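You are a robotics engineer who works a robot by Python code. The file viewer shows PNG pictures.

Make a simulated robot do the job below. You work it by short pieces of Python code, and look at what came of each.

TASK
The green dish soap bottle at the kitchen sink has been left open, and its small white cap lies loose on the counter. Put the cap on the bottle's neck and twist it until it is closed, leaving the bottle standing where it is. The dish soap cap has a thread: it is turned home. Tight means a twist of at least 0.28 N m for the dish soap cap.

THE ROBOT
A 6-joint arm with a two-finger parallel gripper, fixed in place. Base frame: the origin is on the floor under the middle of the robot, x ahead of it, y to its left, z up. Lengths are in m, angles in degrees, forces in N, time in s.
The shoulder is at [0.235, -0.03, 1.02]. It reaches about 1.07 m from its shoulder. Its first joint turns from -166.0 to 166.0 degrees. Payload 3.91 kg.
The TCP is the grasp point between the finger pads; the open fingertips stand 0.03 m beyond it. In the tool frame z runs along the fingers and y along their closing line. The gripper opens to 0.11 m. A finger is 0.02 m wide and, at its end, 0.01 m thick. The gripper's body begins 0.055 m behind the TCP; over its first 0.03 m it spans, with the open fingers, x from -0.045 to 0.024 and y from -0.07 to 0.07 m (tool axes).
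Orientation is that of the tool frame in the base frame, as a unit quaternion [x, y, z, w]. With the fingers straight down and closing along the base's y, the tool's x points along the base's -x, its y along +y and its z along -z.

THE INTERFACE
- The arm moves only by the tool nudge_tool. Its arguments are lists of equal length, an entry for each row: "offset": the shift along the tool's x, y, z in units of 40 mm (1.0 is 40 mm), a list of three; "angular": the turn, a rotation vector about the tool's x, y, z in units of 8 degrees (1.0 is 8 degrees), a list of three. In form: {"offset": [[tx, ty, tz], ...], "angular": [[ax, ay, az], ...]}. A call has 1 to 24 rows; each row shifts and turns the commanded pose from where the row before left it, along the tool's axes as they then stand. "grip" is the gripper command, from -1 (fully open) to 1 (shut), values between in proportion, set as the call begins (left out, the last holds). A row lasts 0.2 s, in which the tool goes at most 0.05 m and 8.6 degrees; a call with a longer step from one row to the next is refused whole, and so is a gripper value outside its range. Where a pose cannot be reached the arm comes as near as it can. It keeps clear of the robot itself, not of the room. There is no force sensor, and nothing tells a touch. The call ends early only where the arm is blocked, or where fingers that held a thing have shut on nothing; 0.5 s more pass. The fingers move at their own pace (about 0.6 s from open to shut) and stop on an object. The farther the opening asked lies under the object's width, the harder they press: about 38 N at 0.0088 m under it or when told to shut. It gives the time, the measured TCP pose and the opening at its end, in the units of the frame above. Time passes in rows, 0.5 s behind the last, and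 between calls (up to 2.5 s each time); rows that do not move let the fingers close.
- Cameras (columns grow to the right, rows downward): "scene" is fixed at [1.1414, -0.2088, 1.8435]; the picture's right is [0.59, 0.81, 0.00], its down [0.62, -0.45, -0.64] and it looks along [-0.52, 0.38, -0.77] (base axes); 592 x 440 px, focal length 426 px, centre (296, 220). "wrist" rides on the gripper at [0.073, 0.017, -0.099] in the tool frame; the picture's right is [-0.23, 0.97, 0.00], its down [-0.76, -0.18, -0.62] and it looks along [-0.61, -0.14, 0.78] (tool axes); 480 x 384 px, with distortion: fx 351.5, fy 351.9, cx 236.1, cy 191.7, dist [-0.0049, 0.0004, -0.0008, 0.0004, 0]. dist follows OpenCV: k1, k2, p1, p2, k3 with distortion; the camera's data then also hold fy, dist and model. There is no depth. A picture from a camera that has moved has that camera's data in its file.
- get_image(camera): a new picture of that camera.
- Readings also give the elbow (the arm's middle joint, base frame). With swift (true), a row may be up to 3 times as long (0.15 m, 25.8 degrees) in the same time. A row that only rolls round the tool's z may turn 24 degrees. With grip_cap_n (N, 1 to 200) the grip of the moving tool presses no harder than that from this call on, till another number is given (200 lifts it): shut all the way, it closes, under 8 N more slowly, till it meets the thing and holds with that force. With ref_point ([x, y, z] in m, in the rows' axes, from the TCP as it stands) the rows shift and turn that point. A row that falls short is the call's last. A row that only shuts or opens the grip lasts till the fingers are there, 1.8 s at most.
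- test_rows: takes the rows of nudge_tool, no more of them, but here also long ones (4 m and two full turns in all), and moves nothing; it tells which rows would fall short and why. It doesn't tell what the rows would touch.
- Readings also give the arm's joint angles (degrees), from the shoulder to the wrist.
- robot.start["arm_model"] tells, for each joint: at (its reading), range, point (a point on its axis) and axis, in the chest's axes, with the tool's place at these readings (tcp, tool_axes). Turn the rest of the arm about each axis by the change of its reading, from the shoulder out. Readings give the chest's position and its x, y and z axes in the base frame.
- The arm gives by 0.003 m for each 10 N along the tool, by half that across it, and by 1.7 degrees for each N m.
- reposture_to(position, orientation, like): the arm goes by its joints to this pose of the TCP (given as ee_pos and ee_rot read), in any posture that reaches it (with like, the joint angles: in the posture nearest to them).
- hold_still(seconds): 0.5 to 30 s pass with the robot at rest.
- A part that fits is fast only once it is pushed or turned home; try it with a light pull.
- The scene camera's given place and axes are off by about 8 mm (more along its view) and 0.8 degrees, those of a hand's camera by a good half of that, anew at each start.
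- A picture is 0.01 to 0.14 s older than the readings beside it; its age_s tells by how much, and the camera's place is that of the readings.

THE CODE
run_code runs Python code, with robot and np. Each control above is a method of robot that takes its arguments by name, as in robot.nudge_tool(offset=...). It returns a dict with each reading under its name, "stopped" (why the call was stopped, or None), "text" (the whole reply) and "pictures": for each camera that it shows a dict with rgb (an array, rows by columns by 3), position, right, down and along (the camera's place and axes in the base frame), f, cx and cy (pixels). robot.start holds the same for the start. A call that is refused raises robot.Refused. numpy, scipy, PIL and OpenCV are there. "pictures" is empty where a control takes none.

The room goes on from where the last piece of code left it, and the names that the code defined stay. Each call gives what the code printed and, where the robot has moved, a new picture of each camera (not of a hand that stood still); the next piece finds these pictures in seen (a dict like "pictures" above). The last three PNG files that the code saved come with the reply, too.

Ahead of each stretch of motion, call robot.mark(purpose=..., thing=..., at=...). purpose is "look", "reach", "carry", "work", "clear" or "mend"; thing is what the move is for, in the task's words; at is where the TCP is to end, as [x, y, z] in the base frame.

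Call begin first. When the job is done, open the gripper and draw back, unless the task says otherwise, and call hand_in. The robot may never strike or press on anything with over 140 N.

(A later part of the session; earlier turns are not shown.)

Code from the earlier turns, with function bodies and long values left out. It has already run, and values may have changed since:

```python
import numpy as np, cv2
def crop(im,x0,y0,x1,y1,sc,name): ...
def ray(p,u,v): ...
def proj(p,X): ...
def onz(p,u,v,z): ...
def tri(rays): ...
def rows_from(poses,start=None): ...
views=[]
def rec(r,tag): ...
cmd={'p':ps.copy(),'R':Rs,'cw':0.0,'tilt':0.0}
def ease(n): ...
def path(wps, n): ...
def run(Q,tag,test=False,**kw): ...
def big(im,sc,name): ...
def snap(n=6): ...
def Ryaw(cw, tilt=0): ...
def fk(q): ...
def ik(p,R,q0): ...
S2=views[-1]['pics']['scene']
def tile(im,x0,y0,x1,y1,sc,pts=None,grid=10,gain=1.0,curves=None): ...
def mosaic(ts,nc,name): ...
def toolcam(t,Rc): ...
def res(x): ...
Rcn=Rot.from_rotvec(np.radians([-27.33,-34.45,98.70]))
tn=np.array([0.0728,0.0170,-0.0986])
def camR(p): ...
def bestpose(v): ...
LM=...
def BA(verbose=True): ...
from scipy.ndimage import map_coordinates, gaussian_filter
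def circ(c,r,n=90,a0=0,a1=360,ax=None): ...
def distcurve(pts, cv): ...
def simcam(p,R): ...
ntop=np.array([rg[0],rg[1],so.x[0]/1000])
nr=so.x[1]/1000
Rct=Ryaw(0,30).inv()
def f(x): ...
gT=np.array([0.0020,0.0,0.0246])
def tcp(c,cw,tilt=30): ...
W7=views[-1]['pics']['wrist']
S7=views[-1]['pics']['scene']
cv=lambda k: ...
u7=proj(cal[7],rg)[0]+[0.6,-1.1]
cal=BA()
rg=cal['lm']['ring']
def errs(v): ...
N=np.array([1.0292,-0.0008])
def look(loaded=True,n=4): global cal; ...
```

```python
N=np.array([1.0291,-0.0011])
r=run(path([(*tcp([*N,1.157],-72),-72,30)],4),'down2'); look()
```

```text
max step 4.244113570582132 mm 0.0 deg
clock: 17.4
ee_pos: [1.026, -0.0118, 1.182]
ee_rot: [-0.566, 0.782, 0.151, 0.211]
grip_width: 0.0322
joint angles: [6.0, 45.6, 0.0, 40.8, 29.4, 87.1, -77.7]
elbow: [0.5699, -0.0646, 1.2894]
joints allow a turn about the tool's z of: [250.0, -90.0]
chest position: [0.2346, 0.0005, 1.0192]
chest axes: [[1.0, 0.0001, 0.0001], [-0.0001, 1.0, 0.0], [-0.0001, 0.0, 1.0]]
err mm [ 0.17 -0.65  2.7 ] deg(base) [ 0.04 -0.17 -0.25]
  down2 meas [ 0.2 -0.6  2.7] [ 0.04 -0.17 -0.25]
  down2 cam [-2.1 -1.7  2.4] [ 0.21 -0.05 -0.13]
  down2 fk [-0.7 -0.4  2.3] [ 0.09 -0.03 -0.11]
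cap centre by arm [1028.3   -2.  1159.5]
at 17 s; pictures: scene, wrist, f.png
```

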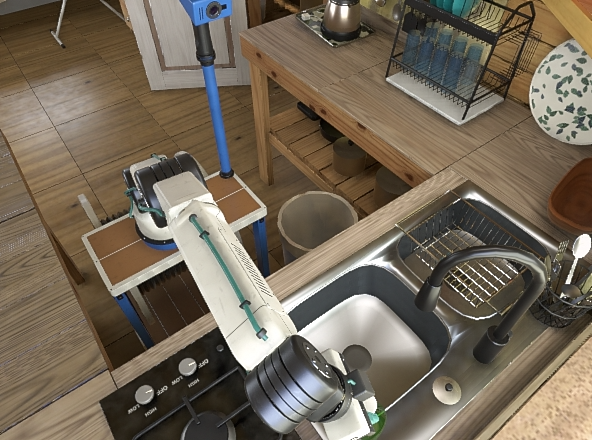

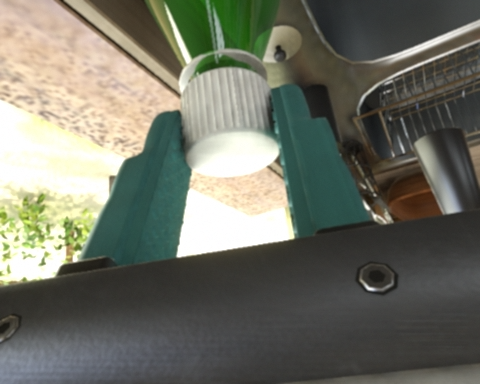

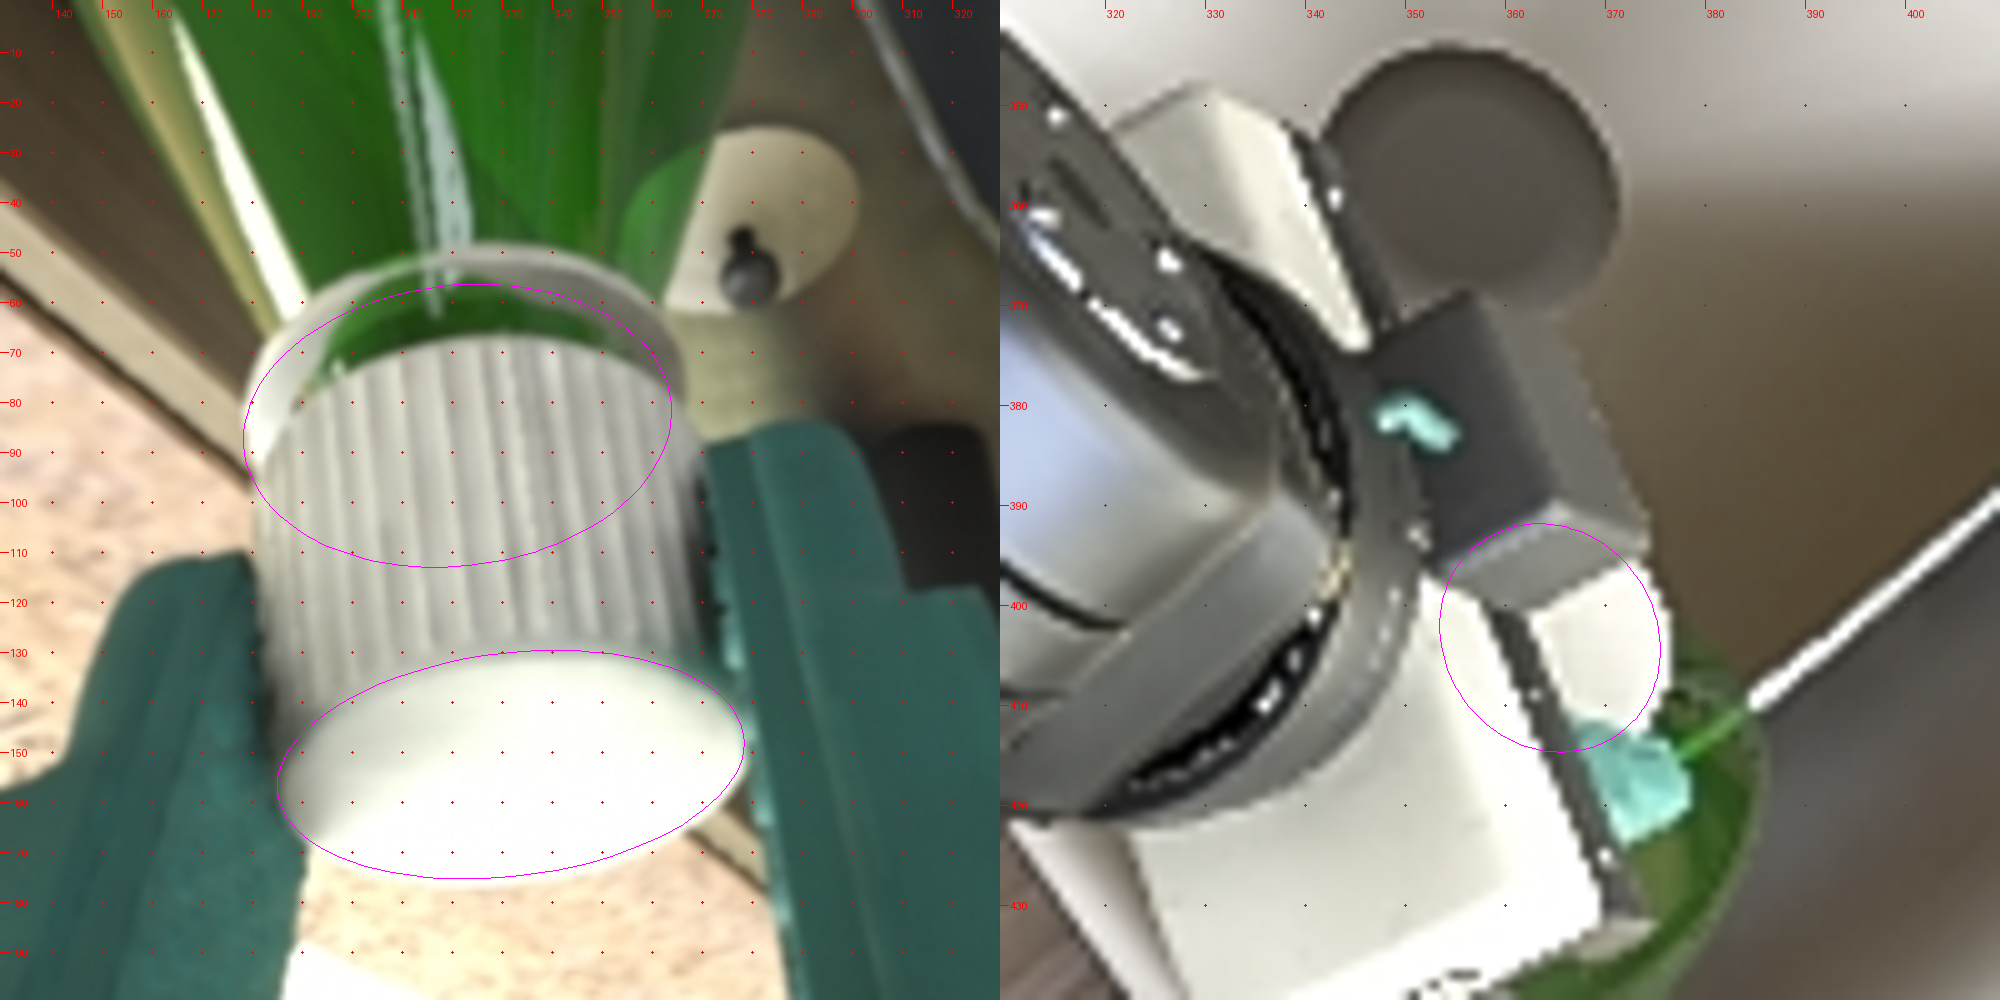

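```python
N=np.array([1.0298,-0.0009])
def head(cw): return np.array([np.cos(np.radians(cw)),-np.sin(np.radians(cw)),0])
def stroke(cw1,z1,n,lead=0.0005,prof=None):
    cw0=cmd['cw']; c0=cmd['p']+cmd['R'].apply(gT); Q=[]
    d0=c0-(np.r_[N,c0[2]]+lead*head(cw0))
    e=ease(n) if prof is None else prof
    for i,t in enumerate(e):
        cw=cw0+(cw1-cw0)*t
        c=np.r_[N,c0[2]+(z1-c0[2])*t]+lead*head(cw)+d0*max(0,1-(i+1)/min(n,5))
        Q.append([*tcp(c,cw),cw,30])
    return np.array(Q)
def trap(n,k=3):
    v=np.ones(n); ramp=np.arange(1,k+1)/(k+1); v[:k]=ramp; v[-k:]=ramp[::-1]; return np.cumsum(v)/v.sum()
robot.mark(purpose='work',thing='dish soap cap',at=tcp([*N,1.156],70).tolist())
r=run(stroke(-45,1.1568,6),'t1a'); look()
mosaic([tile(S2['rgb'],310,370,410,440,9),tile(views[-1]['pics']['scene']['rgb'],310,370,410,440,9)],2,'f2.png')
```

```text
max step 1.142766195396762 mm 6.750000000000017 deg
clock: 18.9
ee_pos: [1.023, -0.0084, 1.1827]
ee_rot: [-0.37, 0.892, 0.097, 0.24]
grip_width: 0.0325
joint angles: [4.0, 35.9, 0.0, 57.6, 24.0, 67.6, -54.6]
elbow: [0.518, -0.0504, 1.3436]
joints allow a turn about the tool's z of: [220.0, -110.0]
chest position: [0.2345, 0.0004, 1.0192]
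chest axes: [[1.0, -0.0002, 0.0002], [0.0002, 1.0, 0.0], [-0.0002, 0.0, 1.0]]
err mm [ 0.32 -0.38  3.6 ] deg(base) [-0.18 -0.19 -0.01]
  t1a meas [ 0.3 -0.4  3.6] [-0.18 -0.19 -0.01]
  t1a cam [ 0.6 -1.8  2.5] [-0.05 -0.2  -0.  ]
  t1a fk [0.2 0.7 1.8] [-0.11 -0.07  0.04]
cap centre by arm [1030.6   -1.1 1159.4]
at 19 s; pictures: scene, wrist, f.png, f2.png
```

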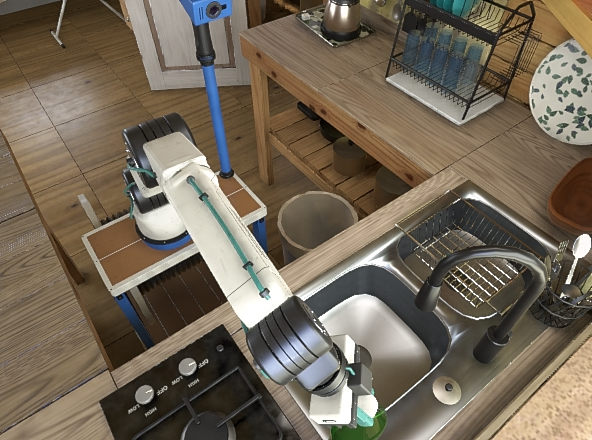

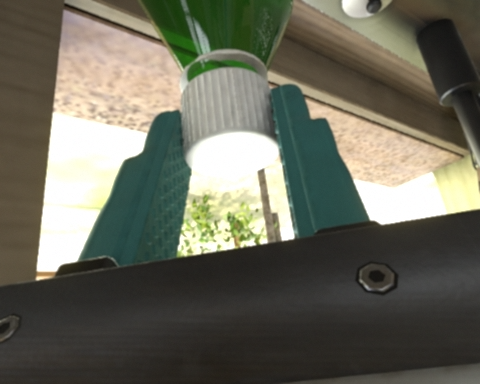

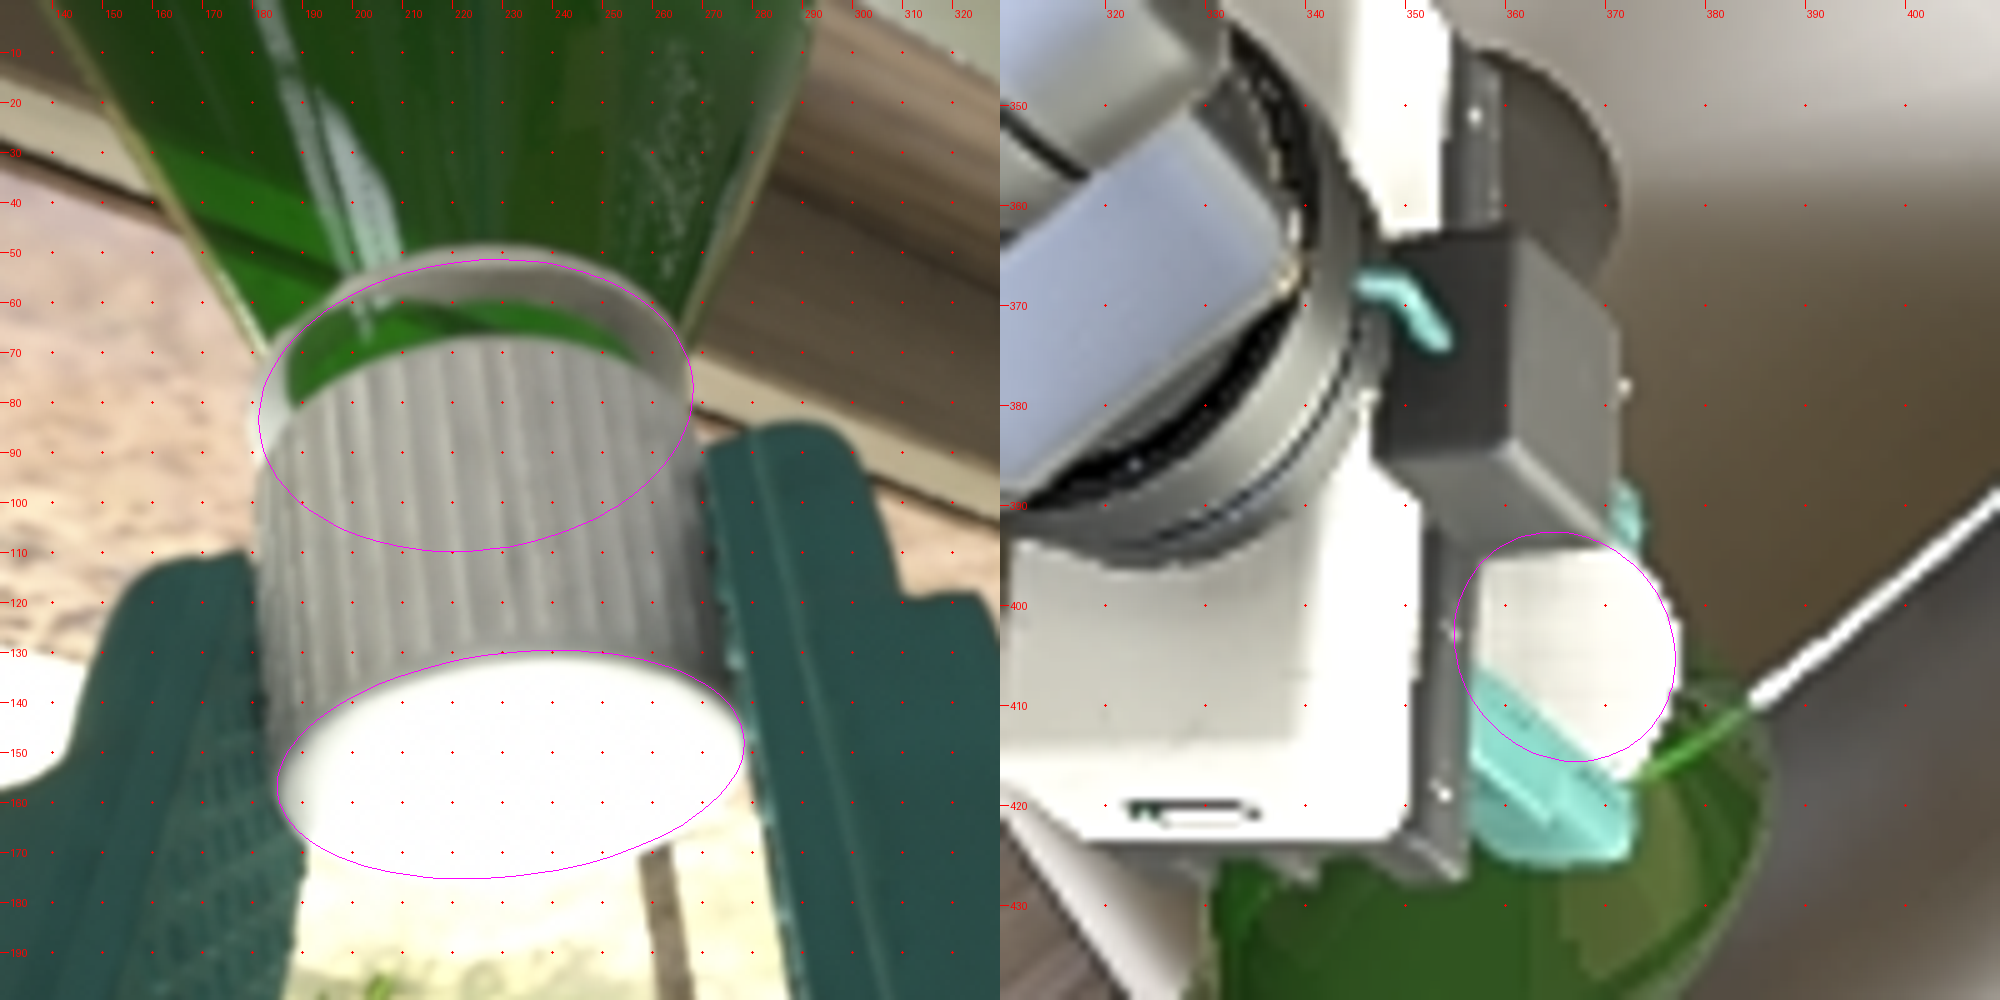

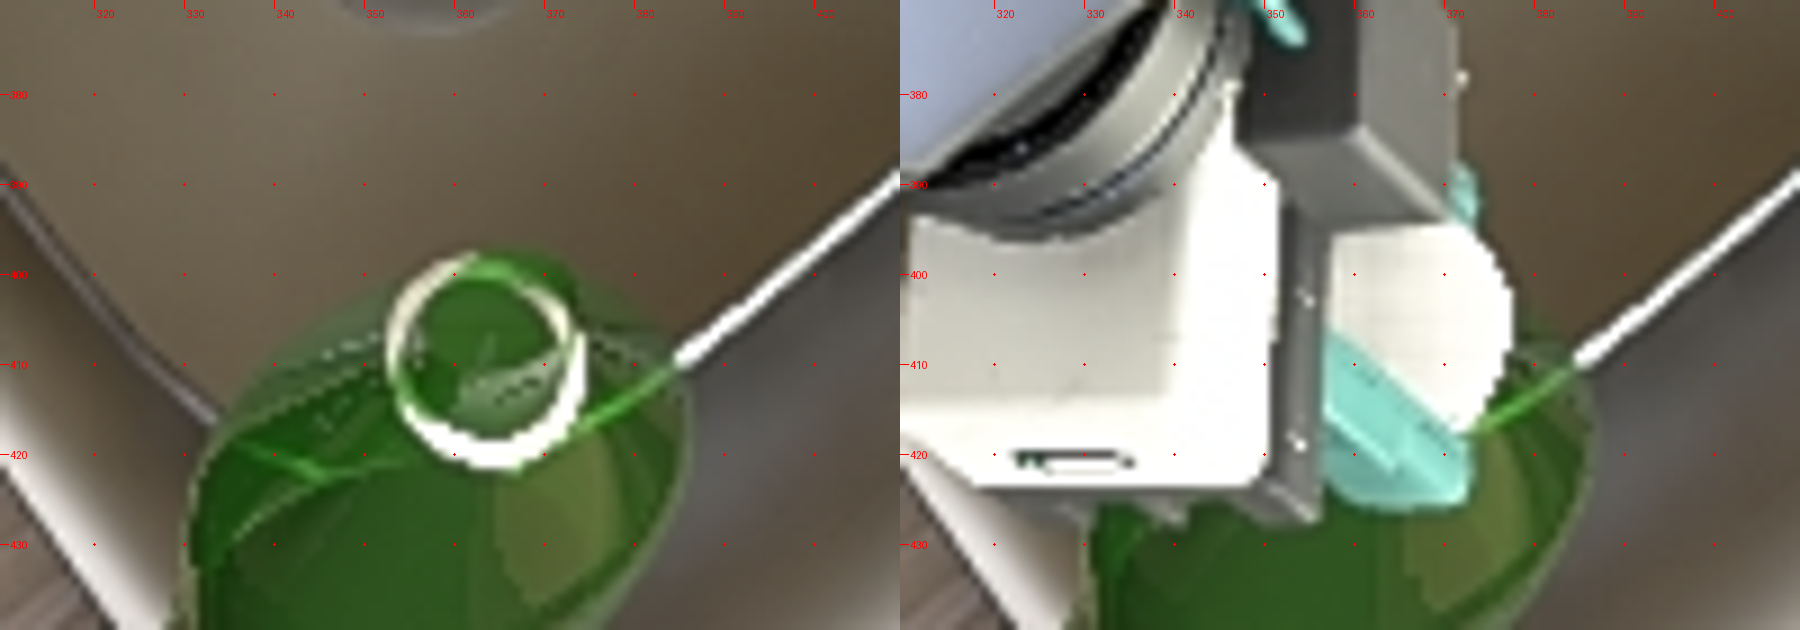

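```python
N=np.array([1.0296,-0.0009])
def both():
    look(); mosaic([tile(S2['rgb'],310,370,410,440,9),tile(views[-1]['pics']['scene']['rgb'],310,370,410,440,9)],2,'f2.png')
Q=stroke(72,1.1556,18,prof=trap(18,2)); run(Q,'',test=True)
r=run(Q,'t1b'); both()
```

```text
max step 1.3090288647303547 mm 7.312500000000008 deg
every row is in reach
max step 1.3090288647303547 mm 7.312500000000008 deg
clock: 22.7
ee_pos: [1.026, 0.0108, 1.1813]
ee_rot: [0.565, 0.782, -0.153, 0.212]
grip_width: 0.0325
joint angles: [-10.3, 48.0, 0.0, 36.7, -29.9, 90.6, 80.4]
elbow: [0.5798, 0.0304, 1.2752]
joints allow a turn about the tool's z of: [90.0, -250.0]
chest position: [0.2346, 0.0004, 1.0191]
chest axes: [[1.0, -0.0001, 0.0001], [0.0001, 1.0, 0.0], [-0.0001, 0.0, 1.0]]
err mm [-0.49  2.12  3.4 ] deg(base) [-0.3  -0.12  0.31]
  t1b meas [-0.5  2.1  3.4] [-0.3  -0.12  0.31]
  t1b cam [1.1 0.7 2.2] [-0.33 -0.26  0.3 ]
  t1b fk [-0.4  1.7  2.3] [-0.22 -0.05  0.31]
cap centre by arm [1029.9    0.1 1158.3]
at 23 s; pictures: scene, wrist, f.png, f2.png
```

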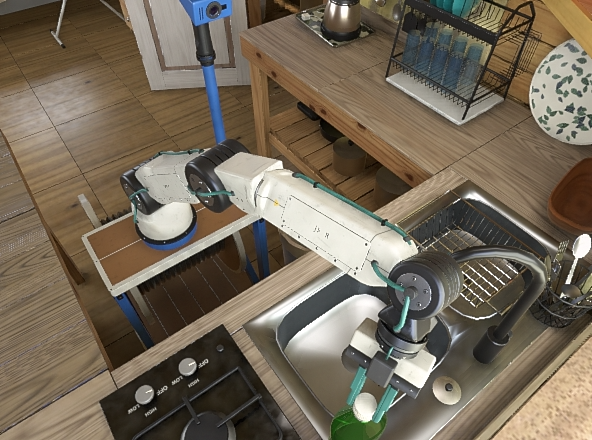

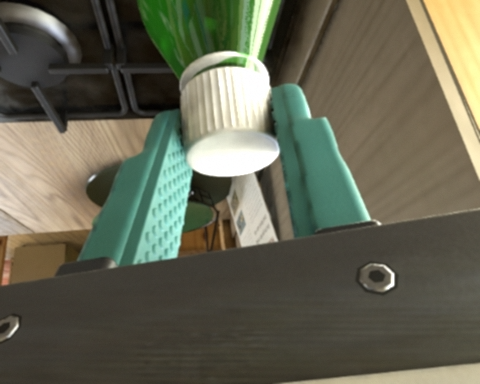

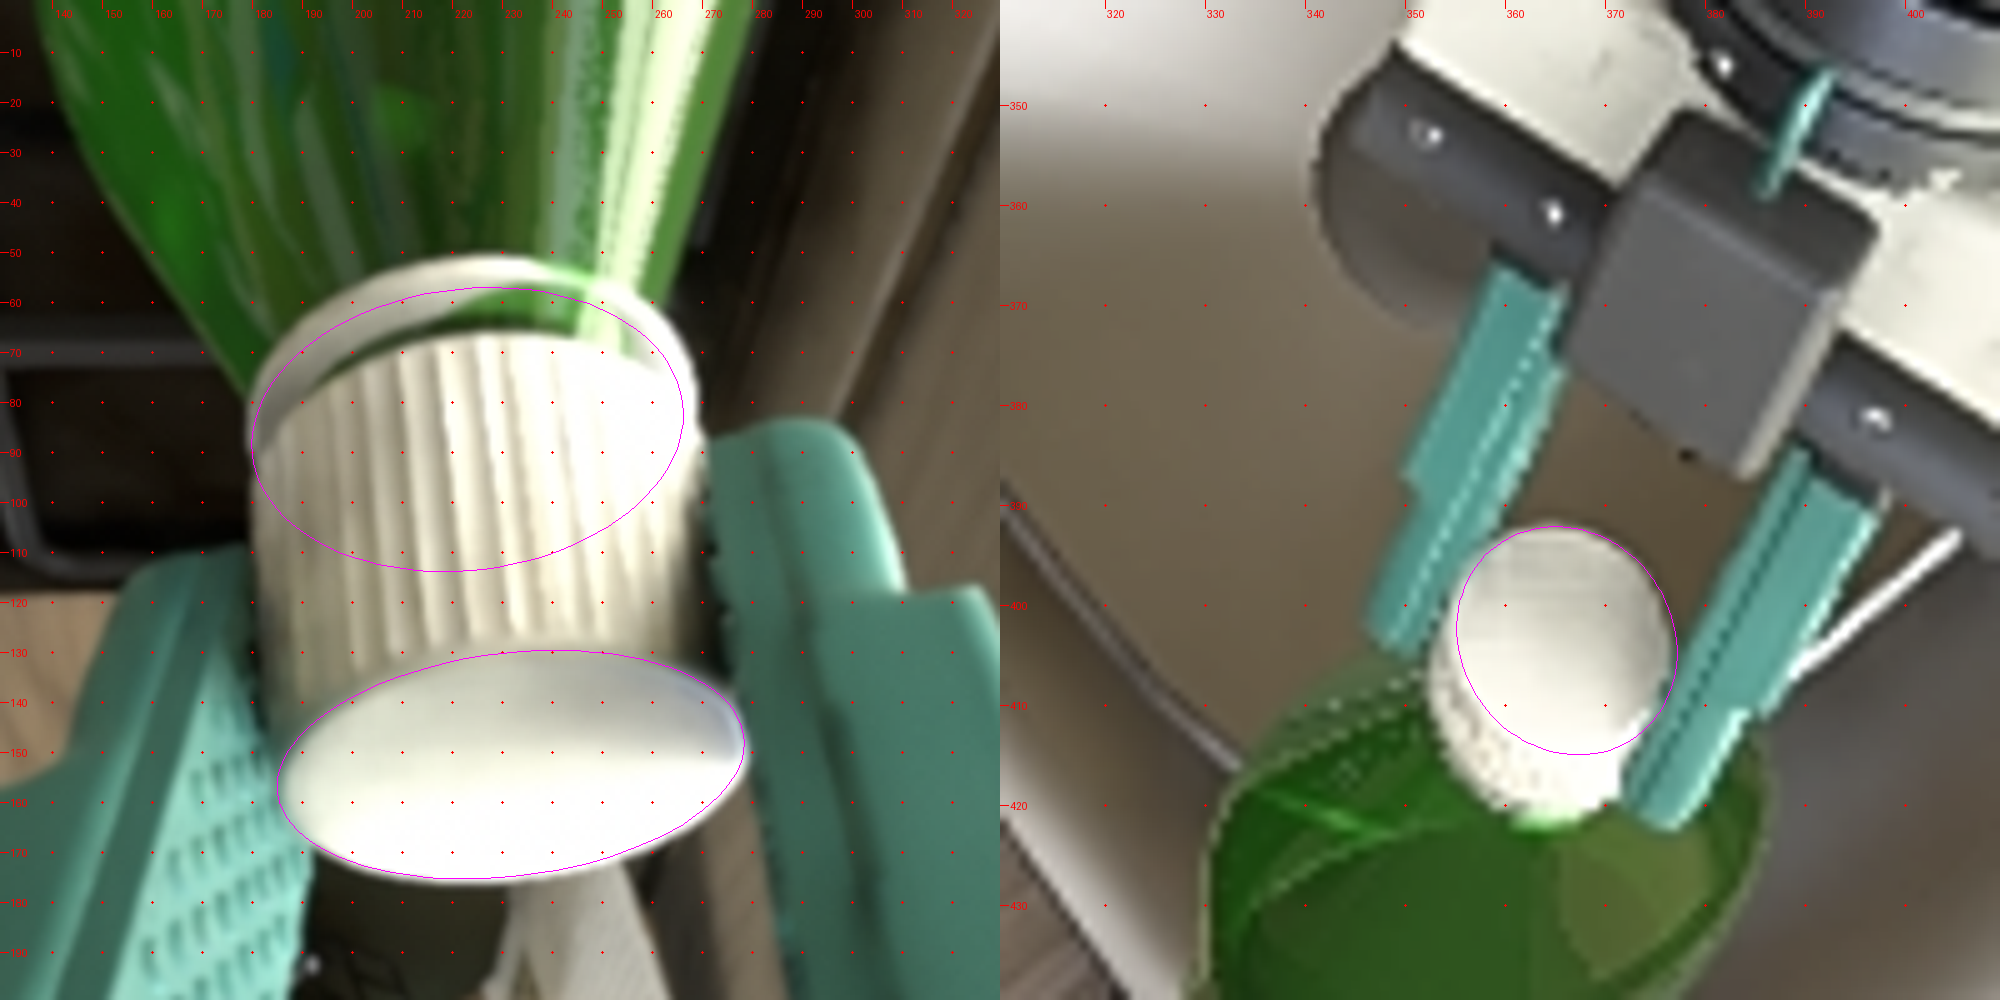

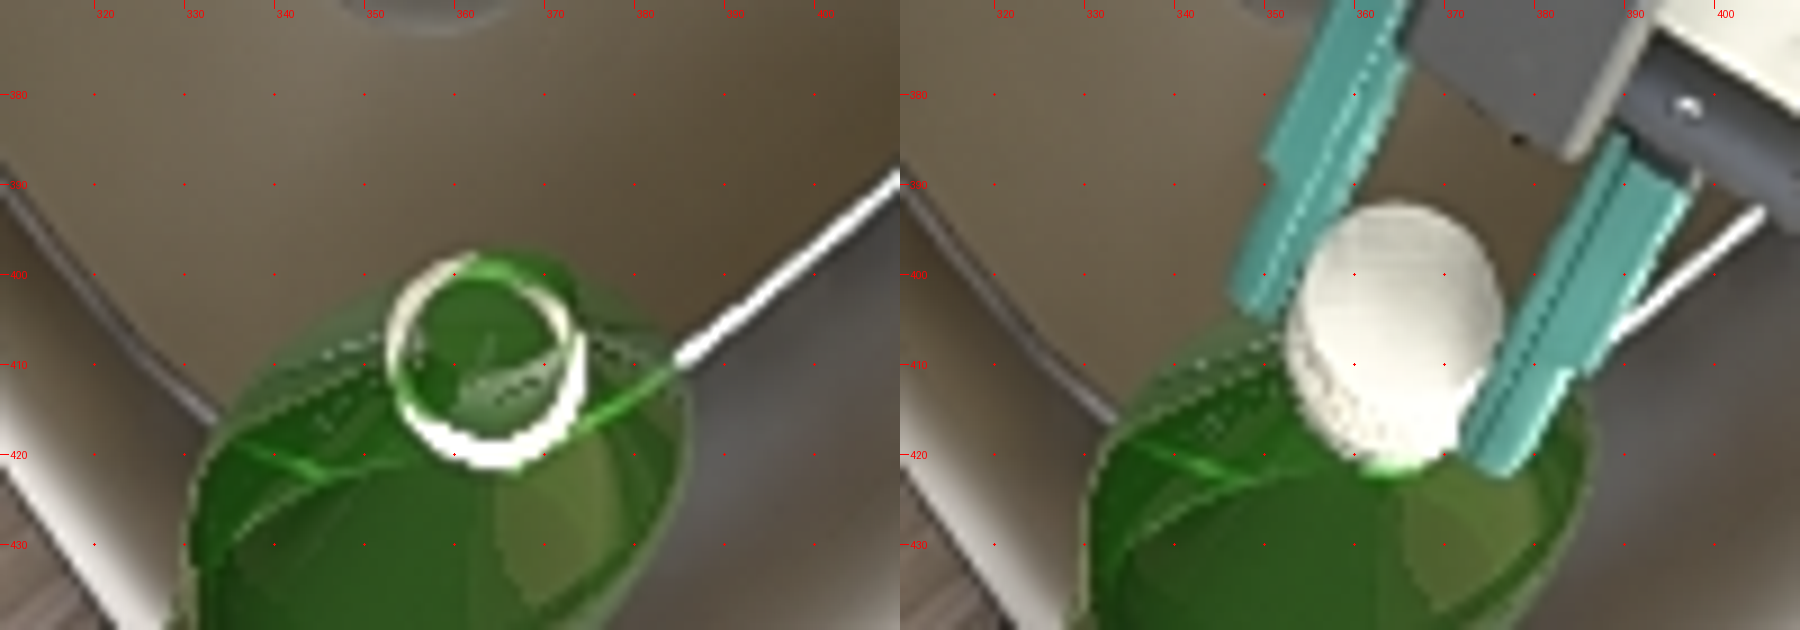

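```python
def swingback(z,cw1,n,lead=0.0):
    cw0=cmd['cw']; c0=cmd['p']+cmd['R'].apply(gT); c1=np.r_[N,z]+lead*head(cw0)
    Q=[[*tcp(c0+(c1-c0)*t,cw0),cw0,30] for t in (.6,.9,1)]
    Q+=[[*tcp(np.r_[N,z]+lead*head(cw),cw),cw,30] for cw in cw0+(cw1-cw0)*trap(n,2)]
    return np.array(Q)
robot.mark(purpose='reach',thing='dish soap cap',at=tcp([*N,1.1588],-74).tolist())
r=run(swingback(1.1588,-74,20,lead=-0.0003),'back1',grip=0.05); both()
```

```text
max step 1.9790907002966045 mm 8.11111111111112 deg
clock: 27.6
ee_pos: [1.0263, -0.009, 1.1792]
ee_rot: [-0.58, 0.773, 0.153, 0.206]
grip_width: 0.0526
joint angles: [5.8, 46.7, 0.0, 39.2, 29.2, 88.5, -79.0]
elbow: [0.5737, -0.0651, 1.2841]
joints allow a turn about the tool's z of: [250.0, -90.0]
chest position: [0.2348, 0.0004, 1.0191]
chest axes: [[1.0, 0.0, -0.0001], [0.0, 1.0, 0.0], [0.0001, 0.0, 1.0]]
err mm [-0.3   2.35 -1.9 ] deg(base) [-0.29 -0.06 -0.27]
  back1 meas [-0.3  2.3 -1.9] [-0.29 -0.06 -0.27]
  back1 cam [ 0.2  0.2 -2.9] [-0.2  -0.02 -0.18]
  back1 fk [-0.5  1.9 -3. ] [-0.27  0.09 -0.11]
cap centre by arm [1029.3    0.2 1156.1]
at 28 s; pictures: scene, wrist, f.png, f2.png
```

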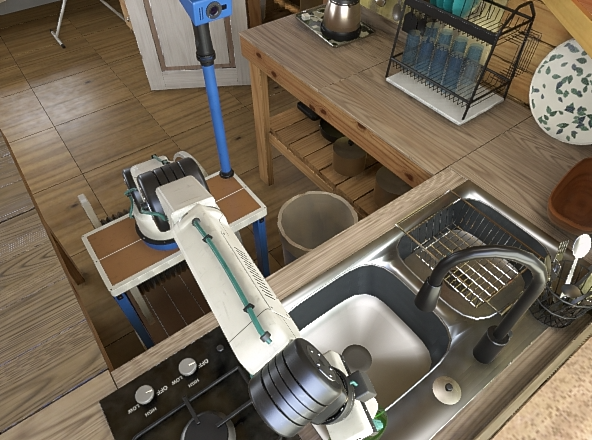

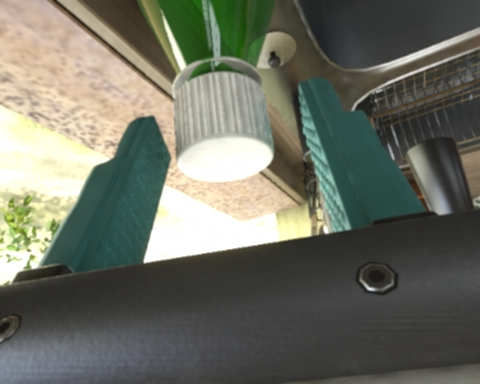

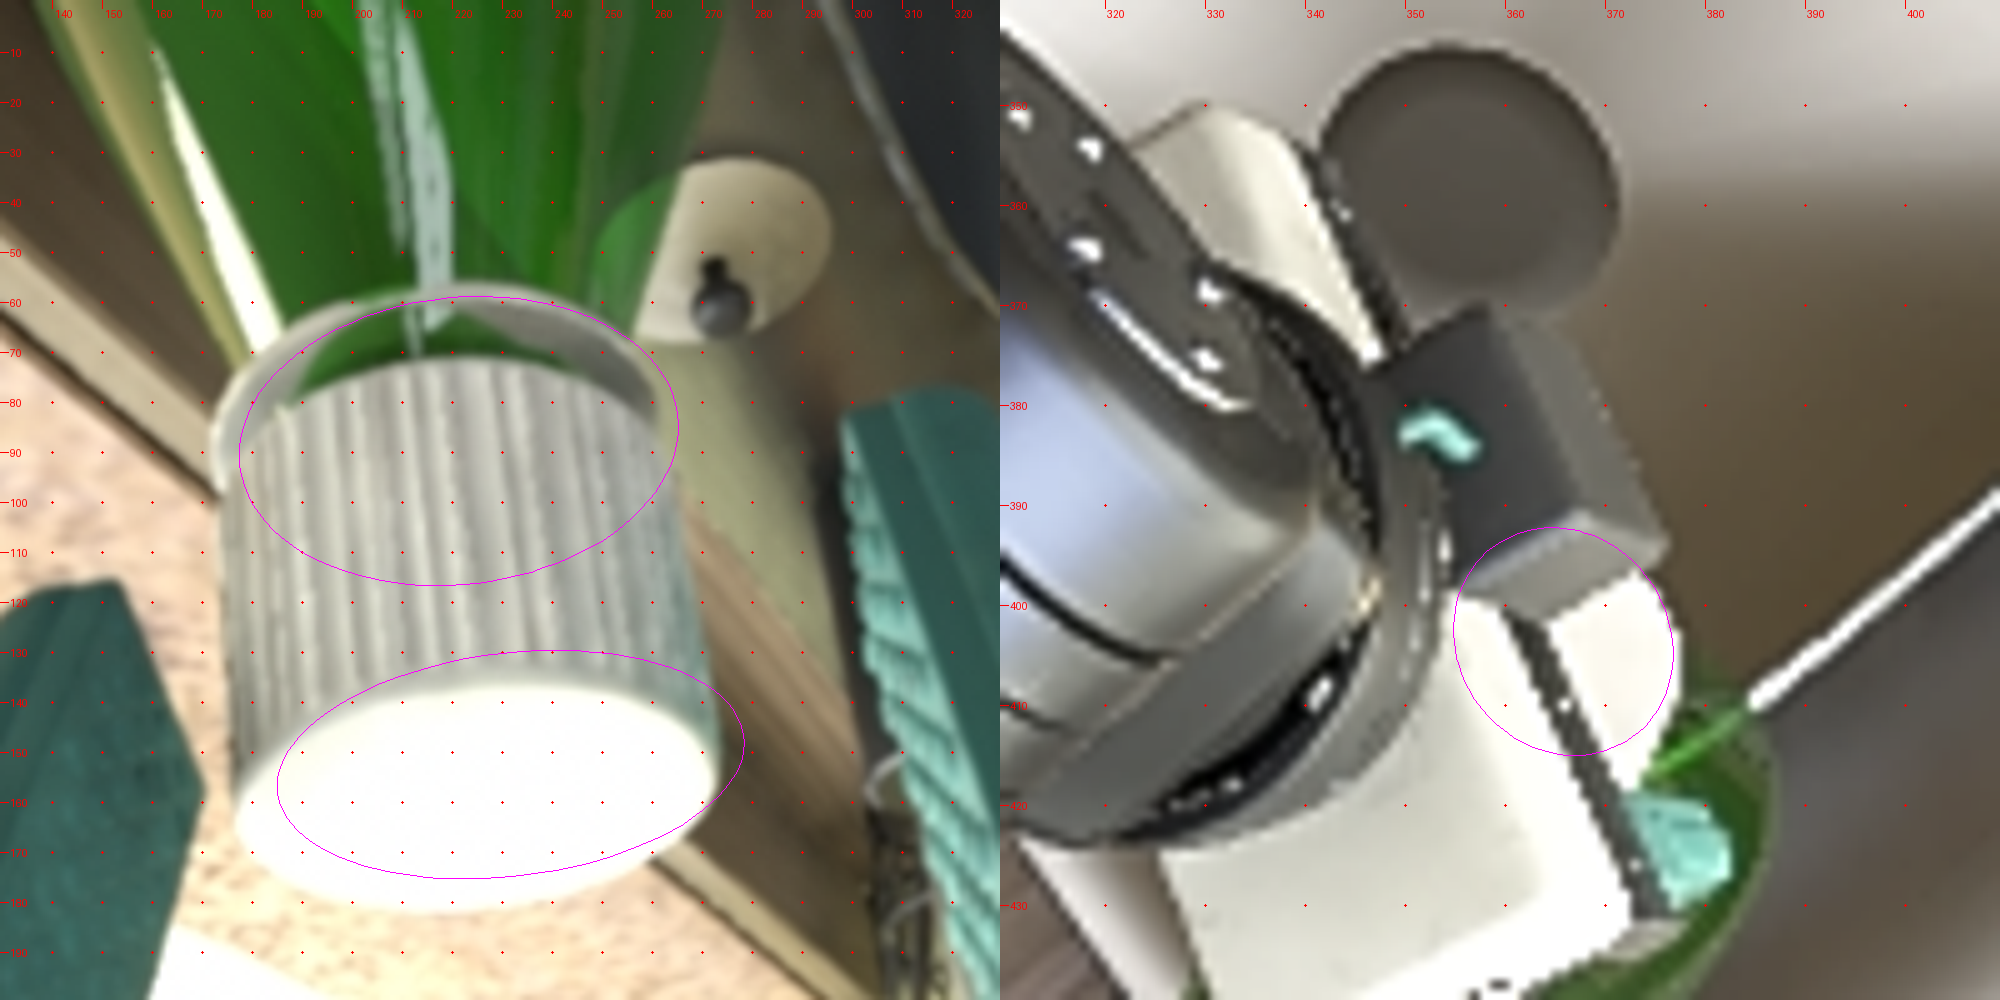

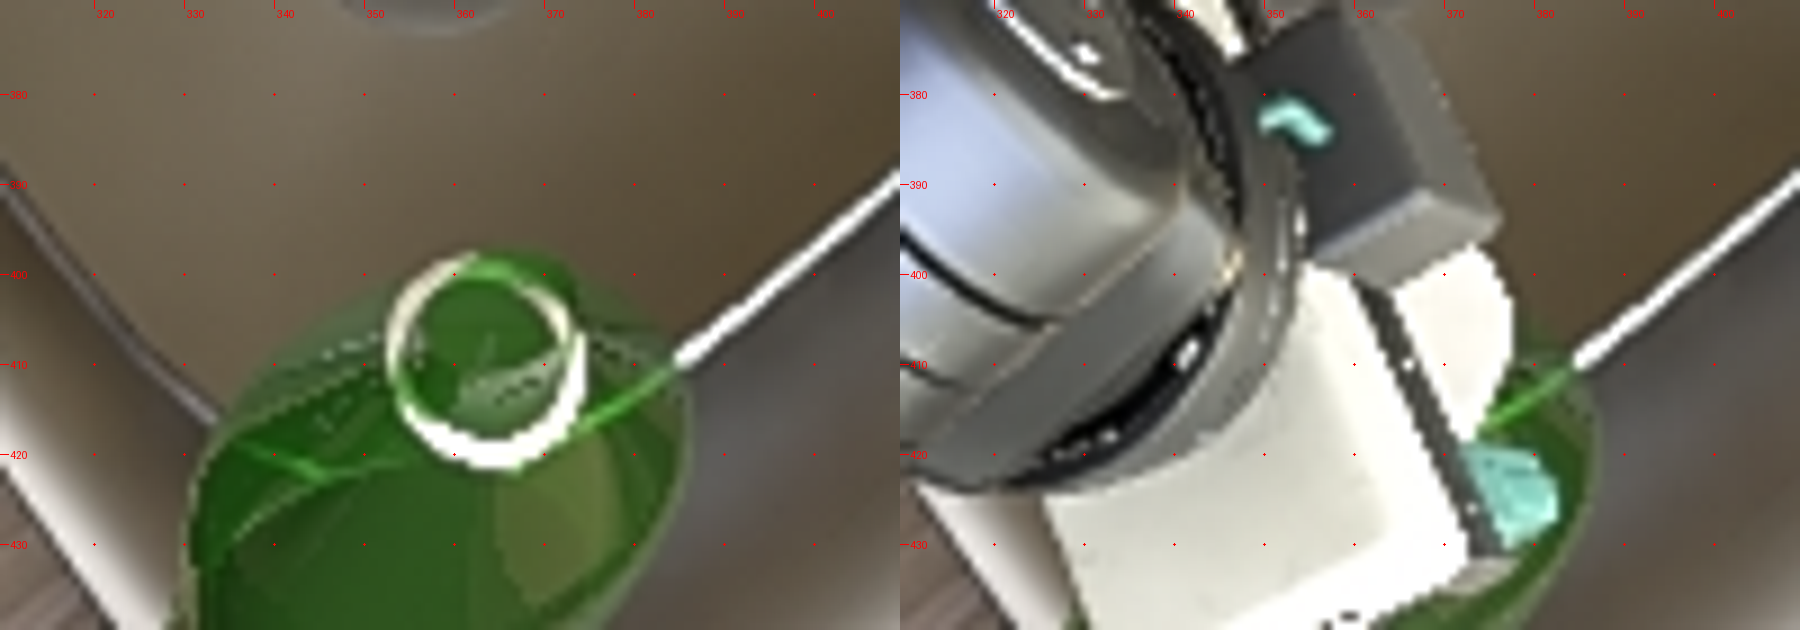

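```python
from scipy.optimize import minimize
def capfit(v,x0,name='f.png'):
    im=v['pics']['wrist']['avg']; ims=[gaussian_filter(im[...,k],0.7) for k in range(3)]
    def curves(x):
        c=x[:3]/1000
        return [proj(cal['T'],circ(c+Rct.apply([0,0,.01235]),.01628,120,ax=Rct)),proj(cal['T'],circ(c-Rct.apply([0,0,.01235]),.0167,40,a0=120,a1=225,ax=Rct))]
    def score(x):
        t=0
        for cv_ in curves(x):
            d=np.gradient(cv_,axis=0);n=np.stack([d[:,1],-d[:,0]],1);n/=np.linalg.norm(n,axis=1)[:,None]
            g=np.sqrt(sum((map_coordinates(I,(cv_+n)[:,::-1].T,order=1)-map_coordinates(I,(cv_-n)[:,::-1].T,order=1))**2 for I in ims))
            t+=np.sqrt(g+1).sum()
        return -t
    rs=np.random.RandomState(0)
    best=min((minimize(score,np.array(x0)+rs.randn(3)*.7,method='Nelder-Mead',options=dict(xatol=.01,fatol=.01)) for _ in range(8)),key=lambda o:o.fun)
    if name: tile(v['pics']['wrist']['rgb'],150,30,310,200,6,curves=curves(best.x)).save(name)
    return best.x
ref=capfit(views[6],gT*1000,None); print('held',ref,capfit(views[-2],gT*1000,None),capfit(views[9],gT*1000,None))
x=capfit(views[-1],gT*1000+[-1.2,-2.3,-2.0]); print('now',x,'base offset',cmd['R'].apply(x-ref))
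p_,R_=bestpose(views[-1]); print(p_+R_.apply(x/1000))
```

```text
held [ 1.68236975  0.11944995 24.06632555] [ 1.92139358  0.4003344  24.09283495] [ 1.68965363  0.18359617 24.01187417]
now [ 1.87484866 -2.32608042 21.36209651] base offset [ 1.93215496 -2.1340497   2.24569159]
[ 1.0311458  -0.00187839  1.15901588]
at 28 s; pictures: f.png
```

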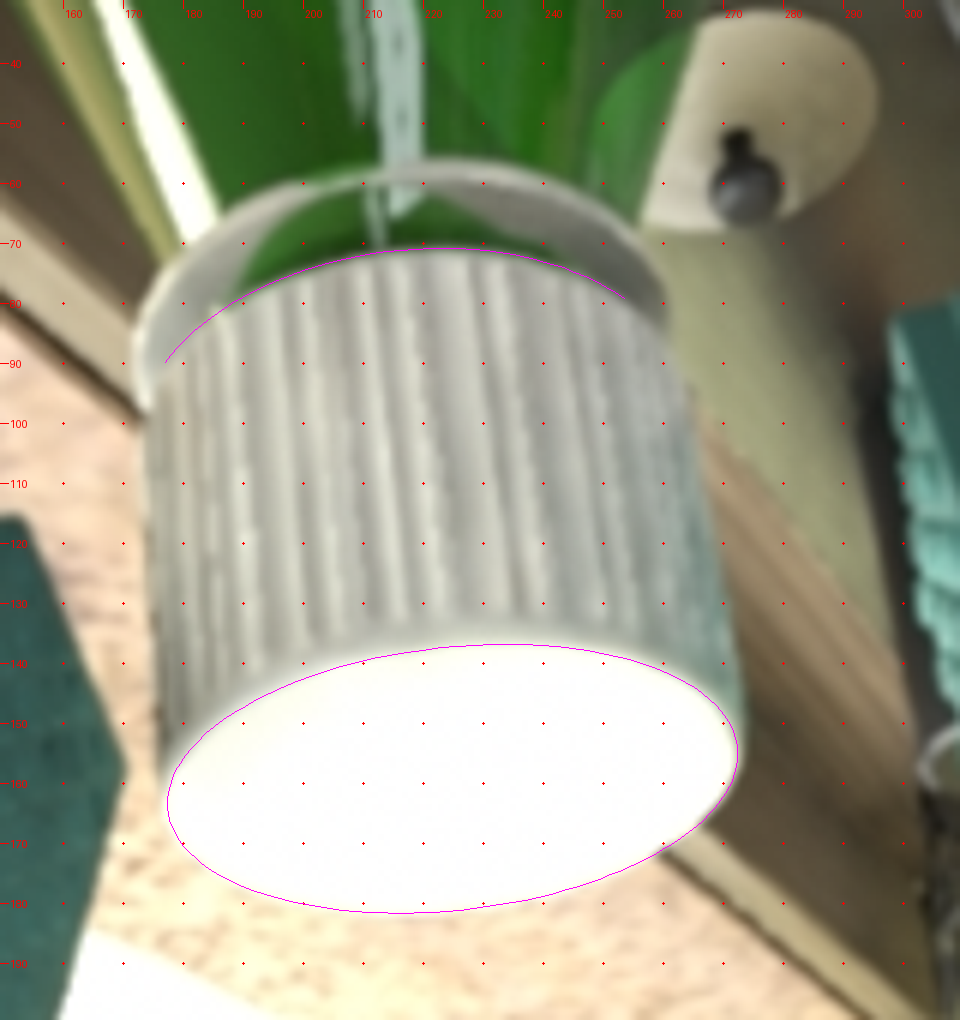

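```python
N=np.array([1.0309,-0.0022])
r=run(np.array([[*tcp([*N,1.1585],-74),-74,30]]),'adj'); look(False)
x=capfit(views[-1],ref+Rct.apply([0,0,2.2]),None); print('now',x,'base offset',cmd['R'].apply(x-ref))
if abs(x[1]-ref[1])<1.5:
    r=robot.nudge_tool(offset=[[0,0,0]],angular=[[0,0,0]],grip=1); print(r['text']); rec(r,'shut2'); both()
    x=capfit(views[-1],ref+Rct.apply([0,0,2.2]),None); print('now',x,'base offset',cmd['R'].apply(x-ref))
```

```text
max step 1.7393139494366536 mm 0.0 deg
clock: 28.1
ee_pos: [1.0277, -0.0113, 1.1783]
ee_rot: [-0.58, 0.773, 0.153, 0.206]
grip_width: 0.0526
joint angles: [5.9, 47.1, 0.0, 38.3, 29.2, 88.9, -78.8]
elbow: [0.5772, -0.0646, 1.2828]
joints allow a turn about the tool's z of: [250.0, -90.0]
chest position: [0.2349, 0.0004, 1.0191]
chest axes: [[1.0, 0.0, -0.0002], [0.0, 1.0, 0.0], [0.0002, 0.0, 1.0]]
err mm [-0.29  1.06 -2.5 ] deg(base) [-0.29 -0.06 -0.27]
  adj meas [-0.3  1.1 -2.5] [-0.29 -0.06 -0.27]
  adj cam [ 0.2 -0.1 -2.4] [-0.26  0.08 -0.27]
  adj fk [-0.5  1.5 -1.4] [-0.28  0.03 -0.19]
cap centre by arm [1030.8   -1.7 1156.9]
now [ 1.43094672 -0.55104011 21.8337802 ] base offset [ 0.39684689 -1.04853837  2.0591525 ]
clock: 29.3
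ee_pos: [1.028, -0.0114, 1.1782]
ee_rot: [-0.58, 0.773, 0.153, 0.206]
grip_width: 0.0323
joint angles: [5.9, 47.2, 0.0, 38.2, 29.2, 88.8, -78.8]
elbow: [0.5772, -0.0646, 1.2828]
joints allow a turn about the tool's z of: [250.0, -90.0]
chest position: [0.2348, 0.0004, 1.0191]
chest axes: [[1.0, 0.0, -0.0001], [0.0, 1.0, 0.0], [0.0001, 0.0, 1.0]]
  shut2 meas [ 0.   1.  -2.6] [-0.29 -0.06 -0.27]
  shut2 cam [ 0.6 -0.2 -2.5] [-0.25  0.02 -0.29]
  shut2 fk [ 0.3  1.4 -1.9] [-0.28 -0.05 -0.24]
cap centre by arm [1031.3   -1.6 1156.1]
now [ 1.09069173  0.13030352 22.00115865] base offset [-0.15381286 -0.4970329   2.08432602]
at 29 s; pictures: scene, wrist, f.png, f2.png
```

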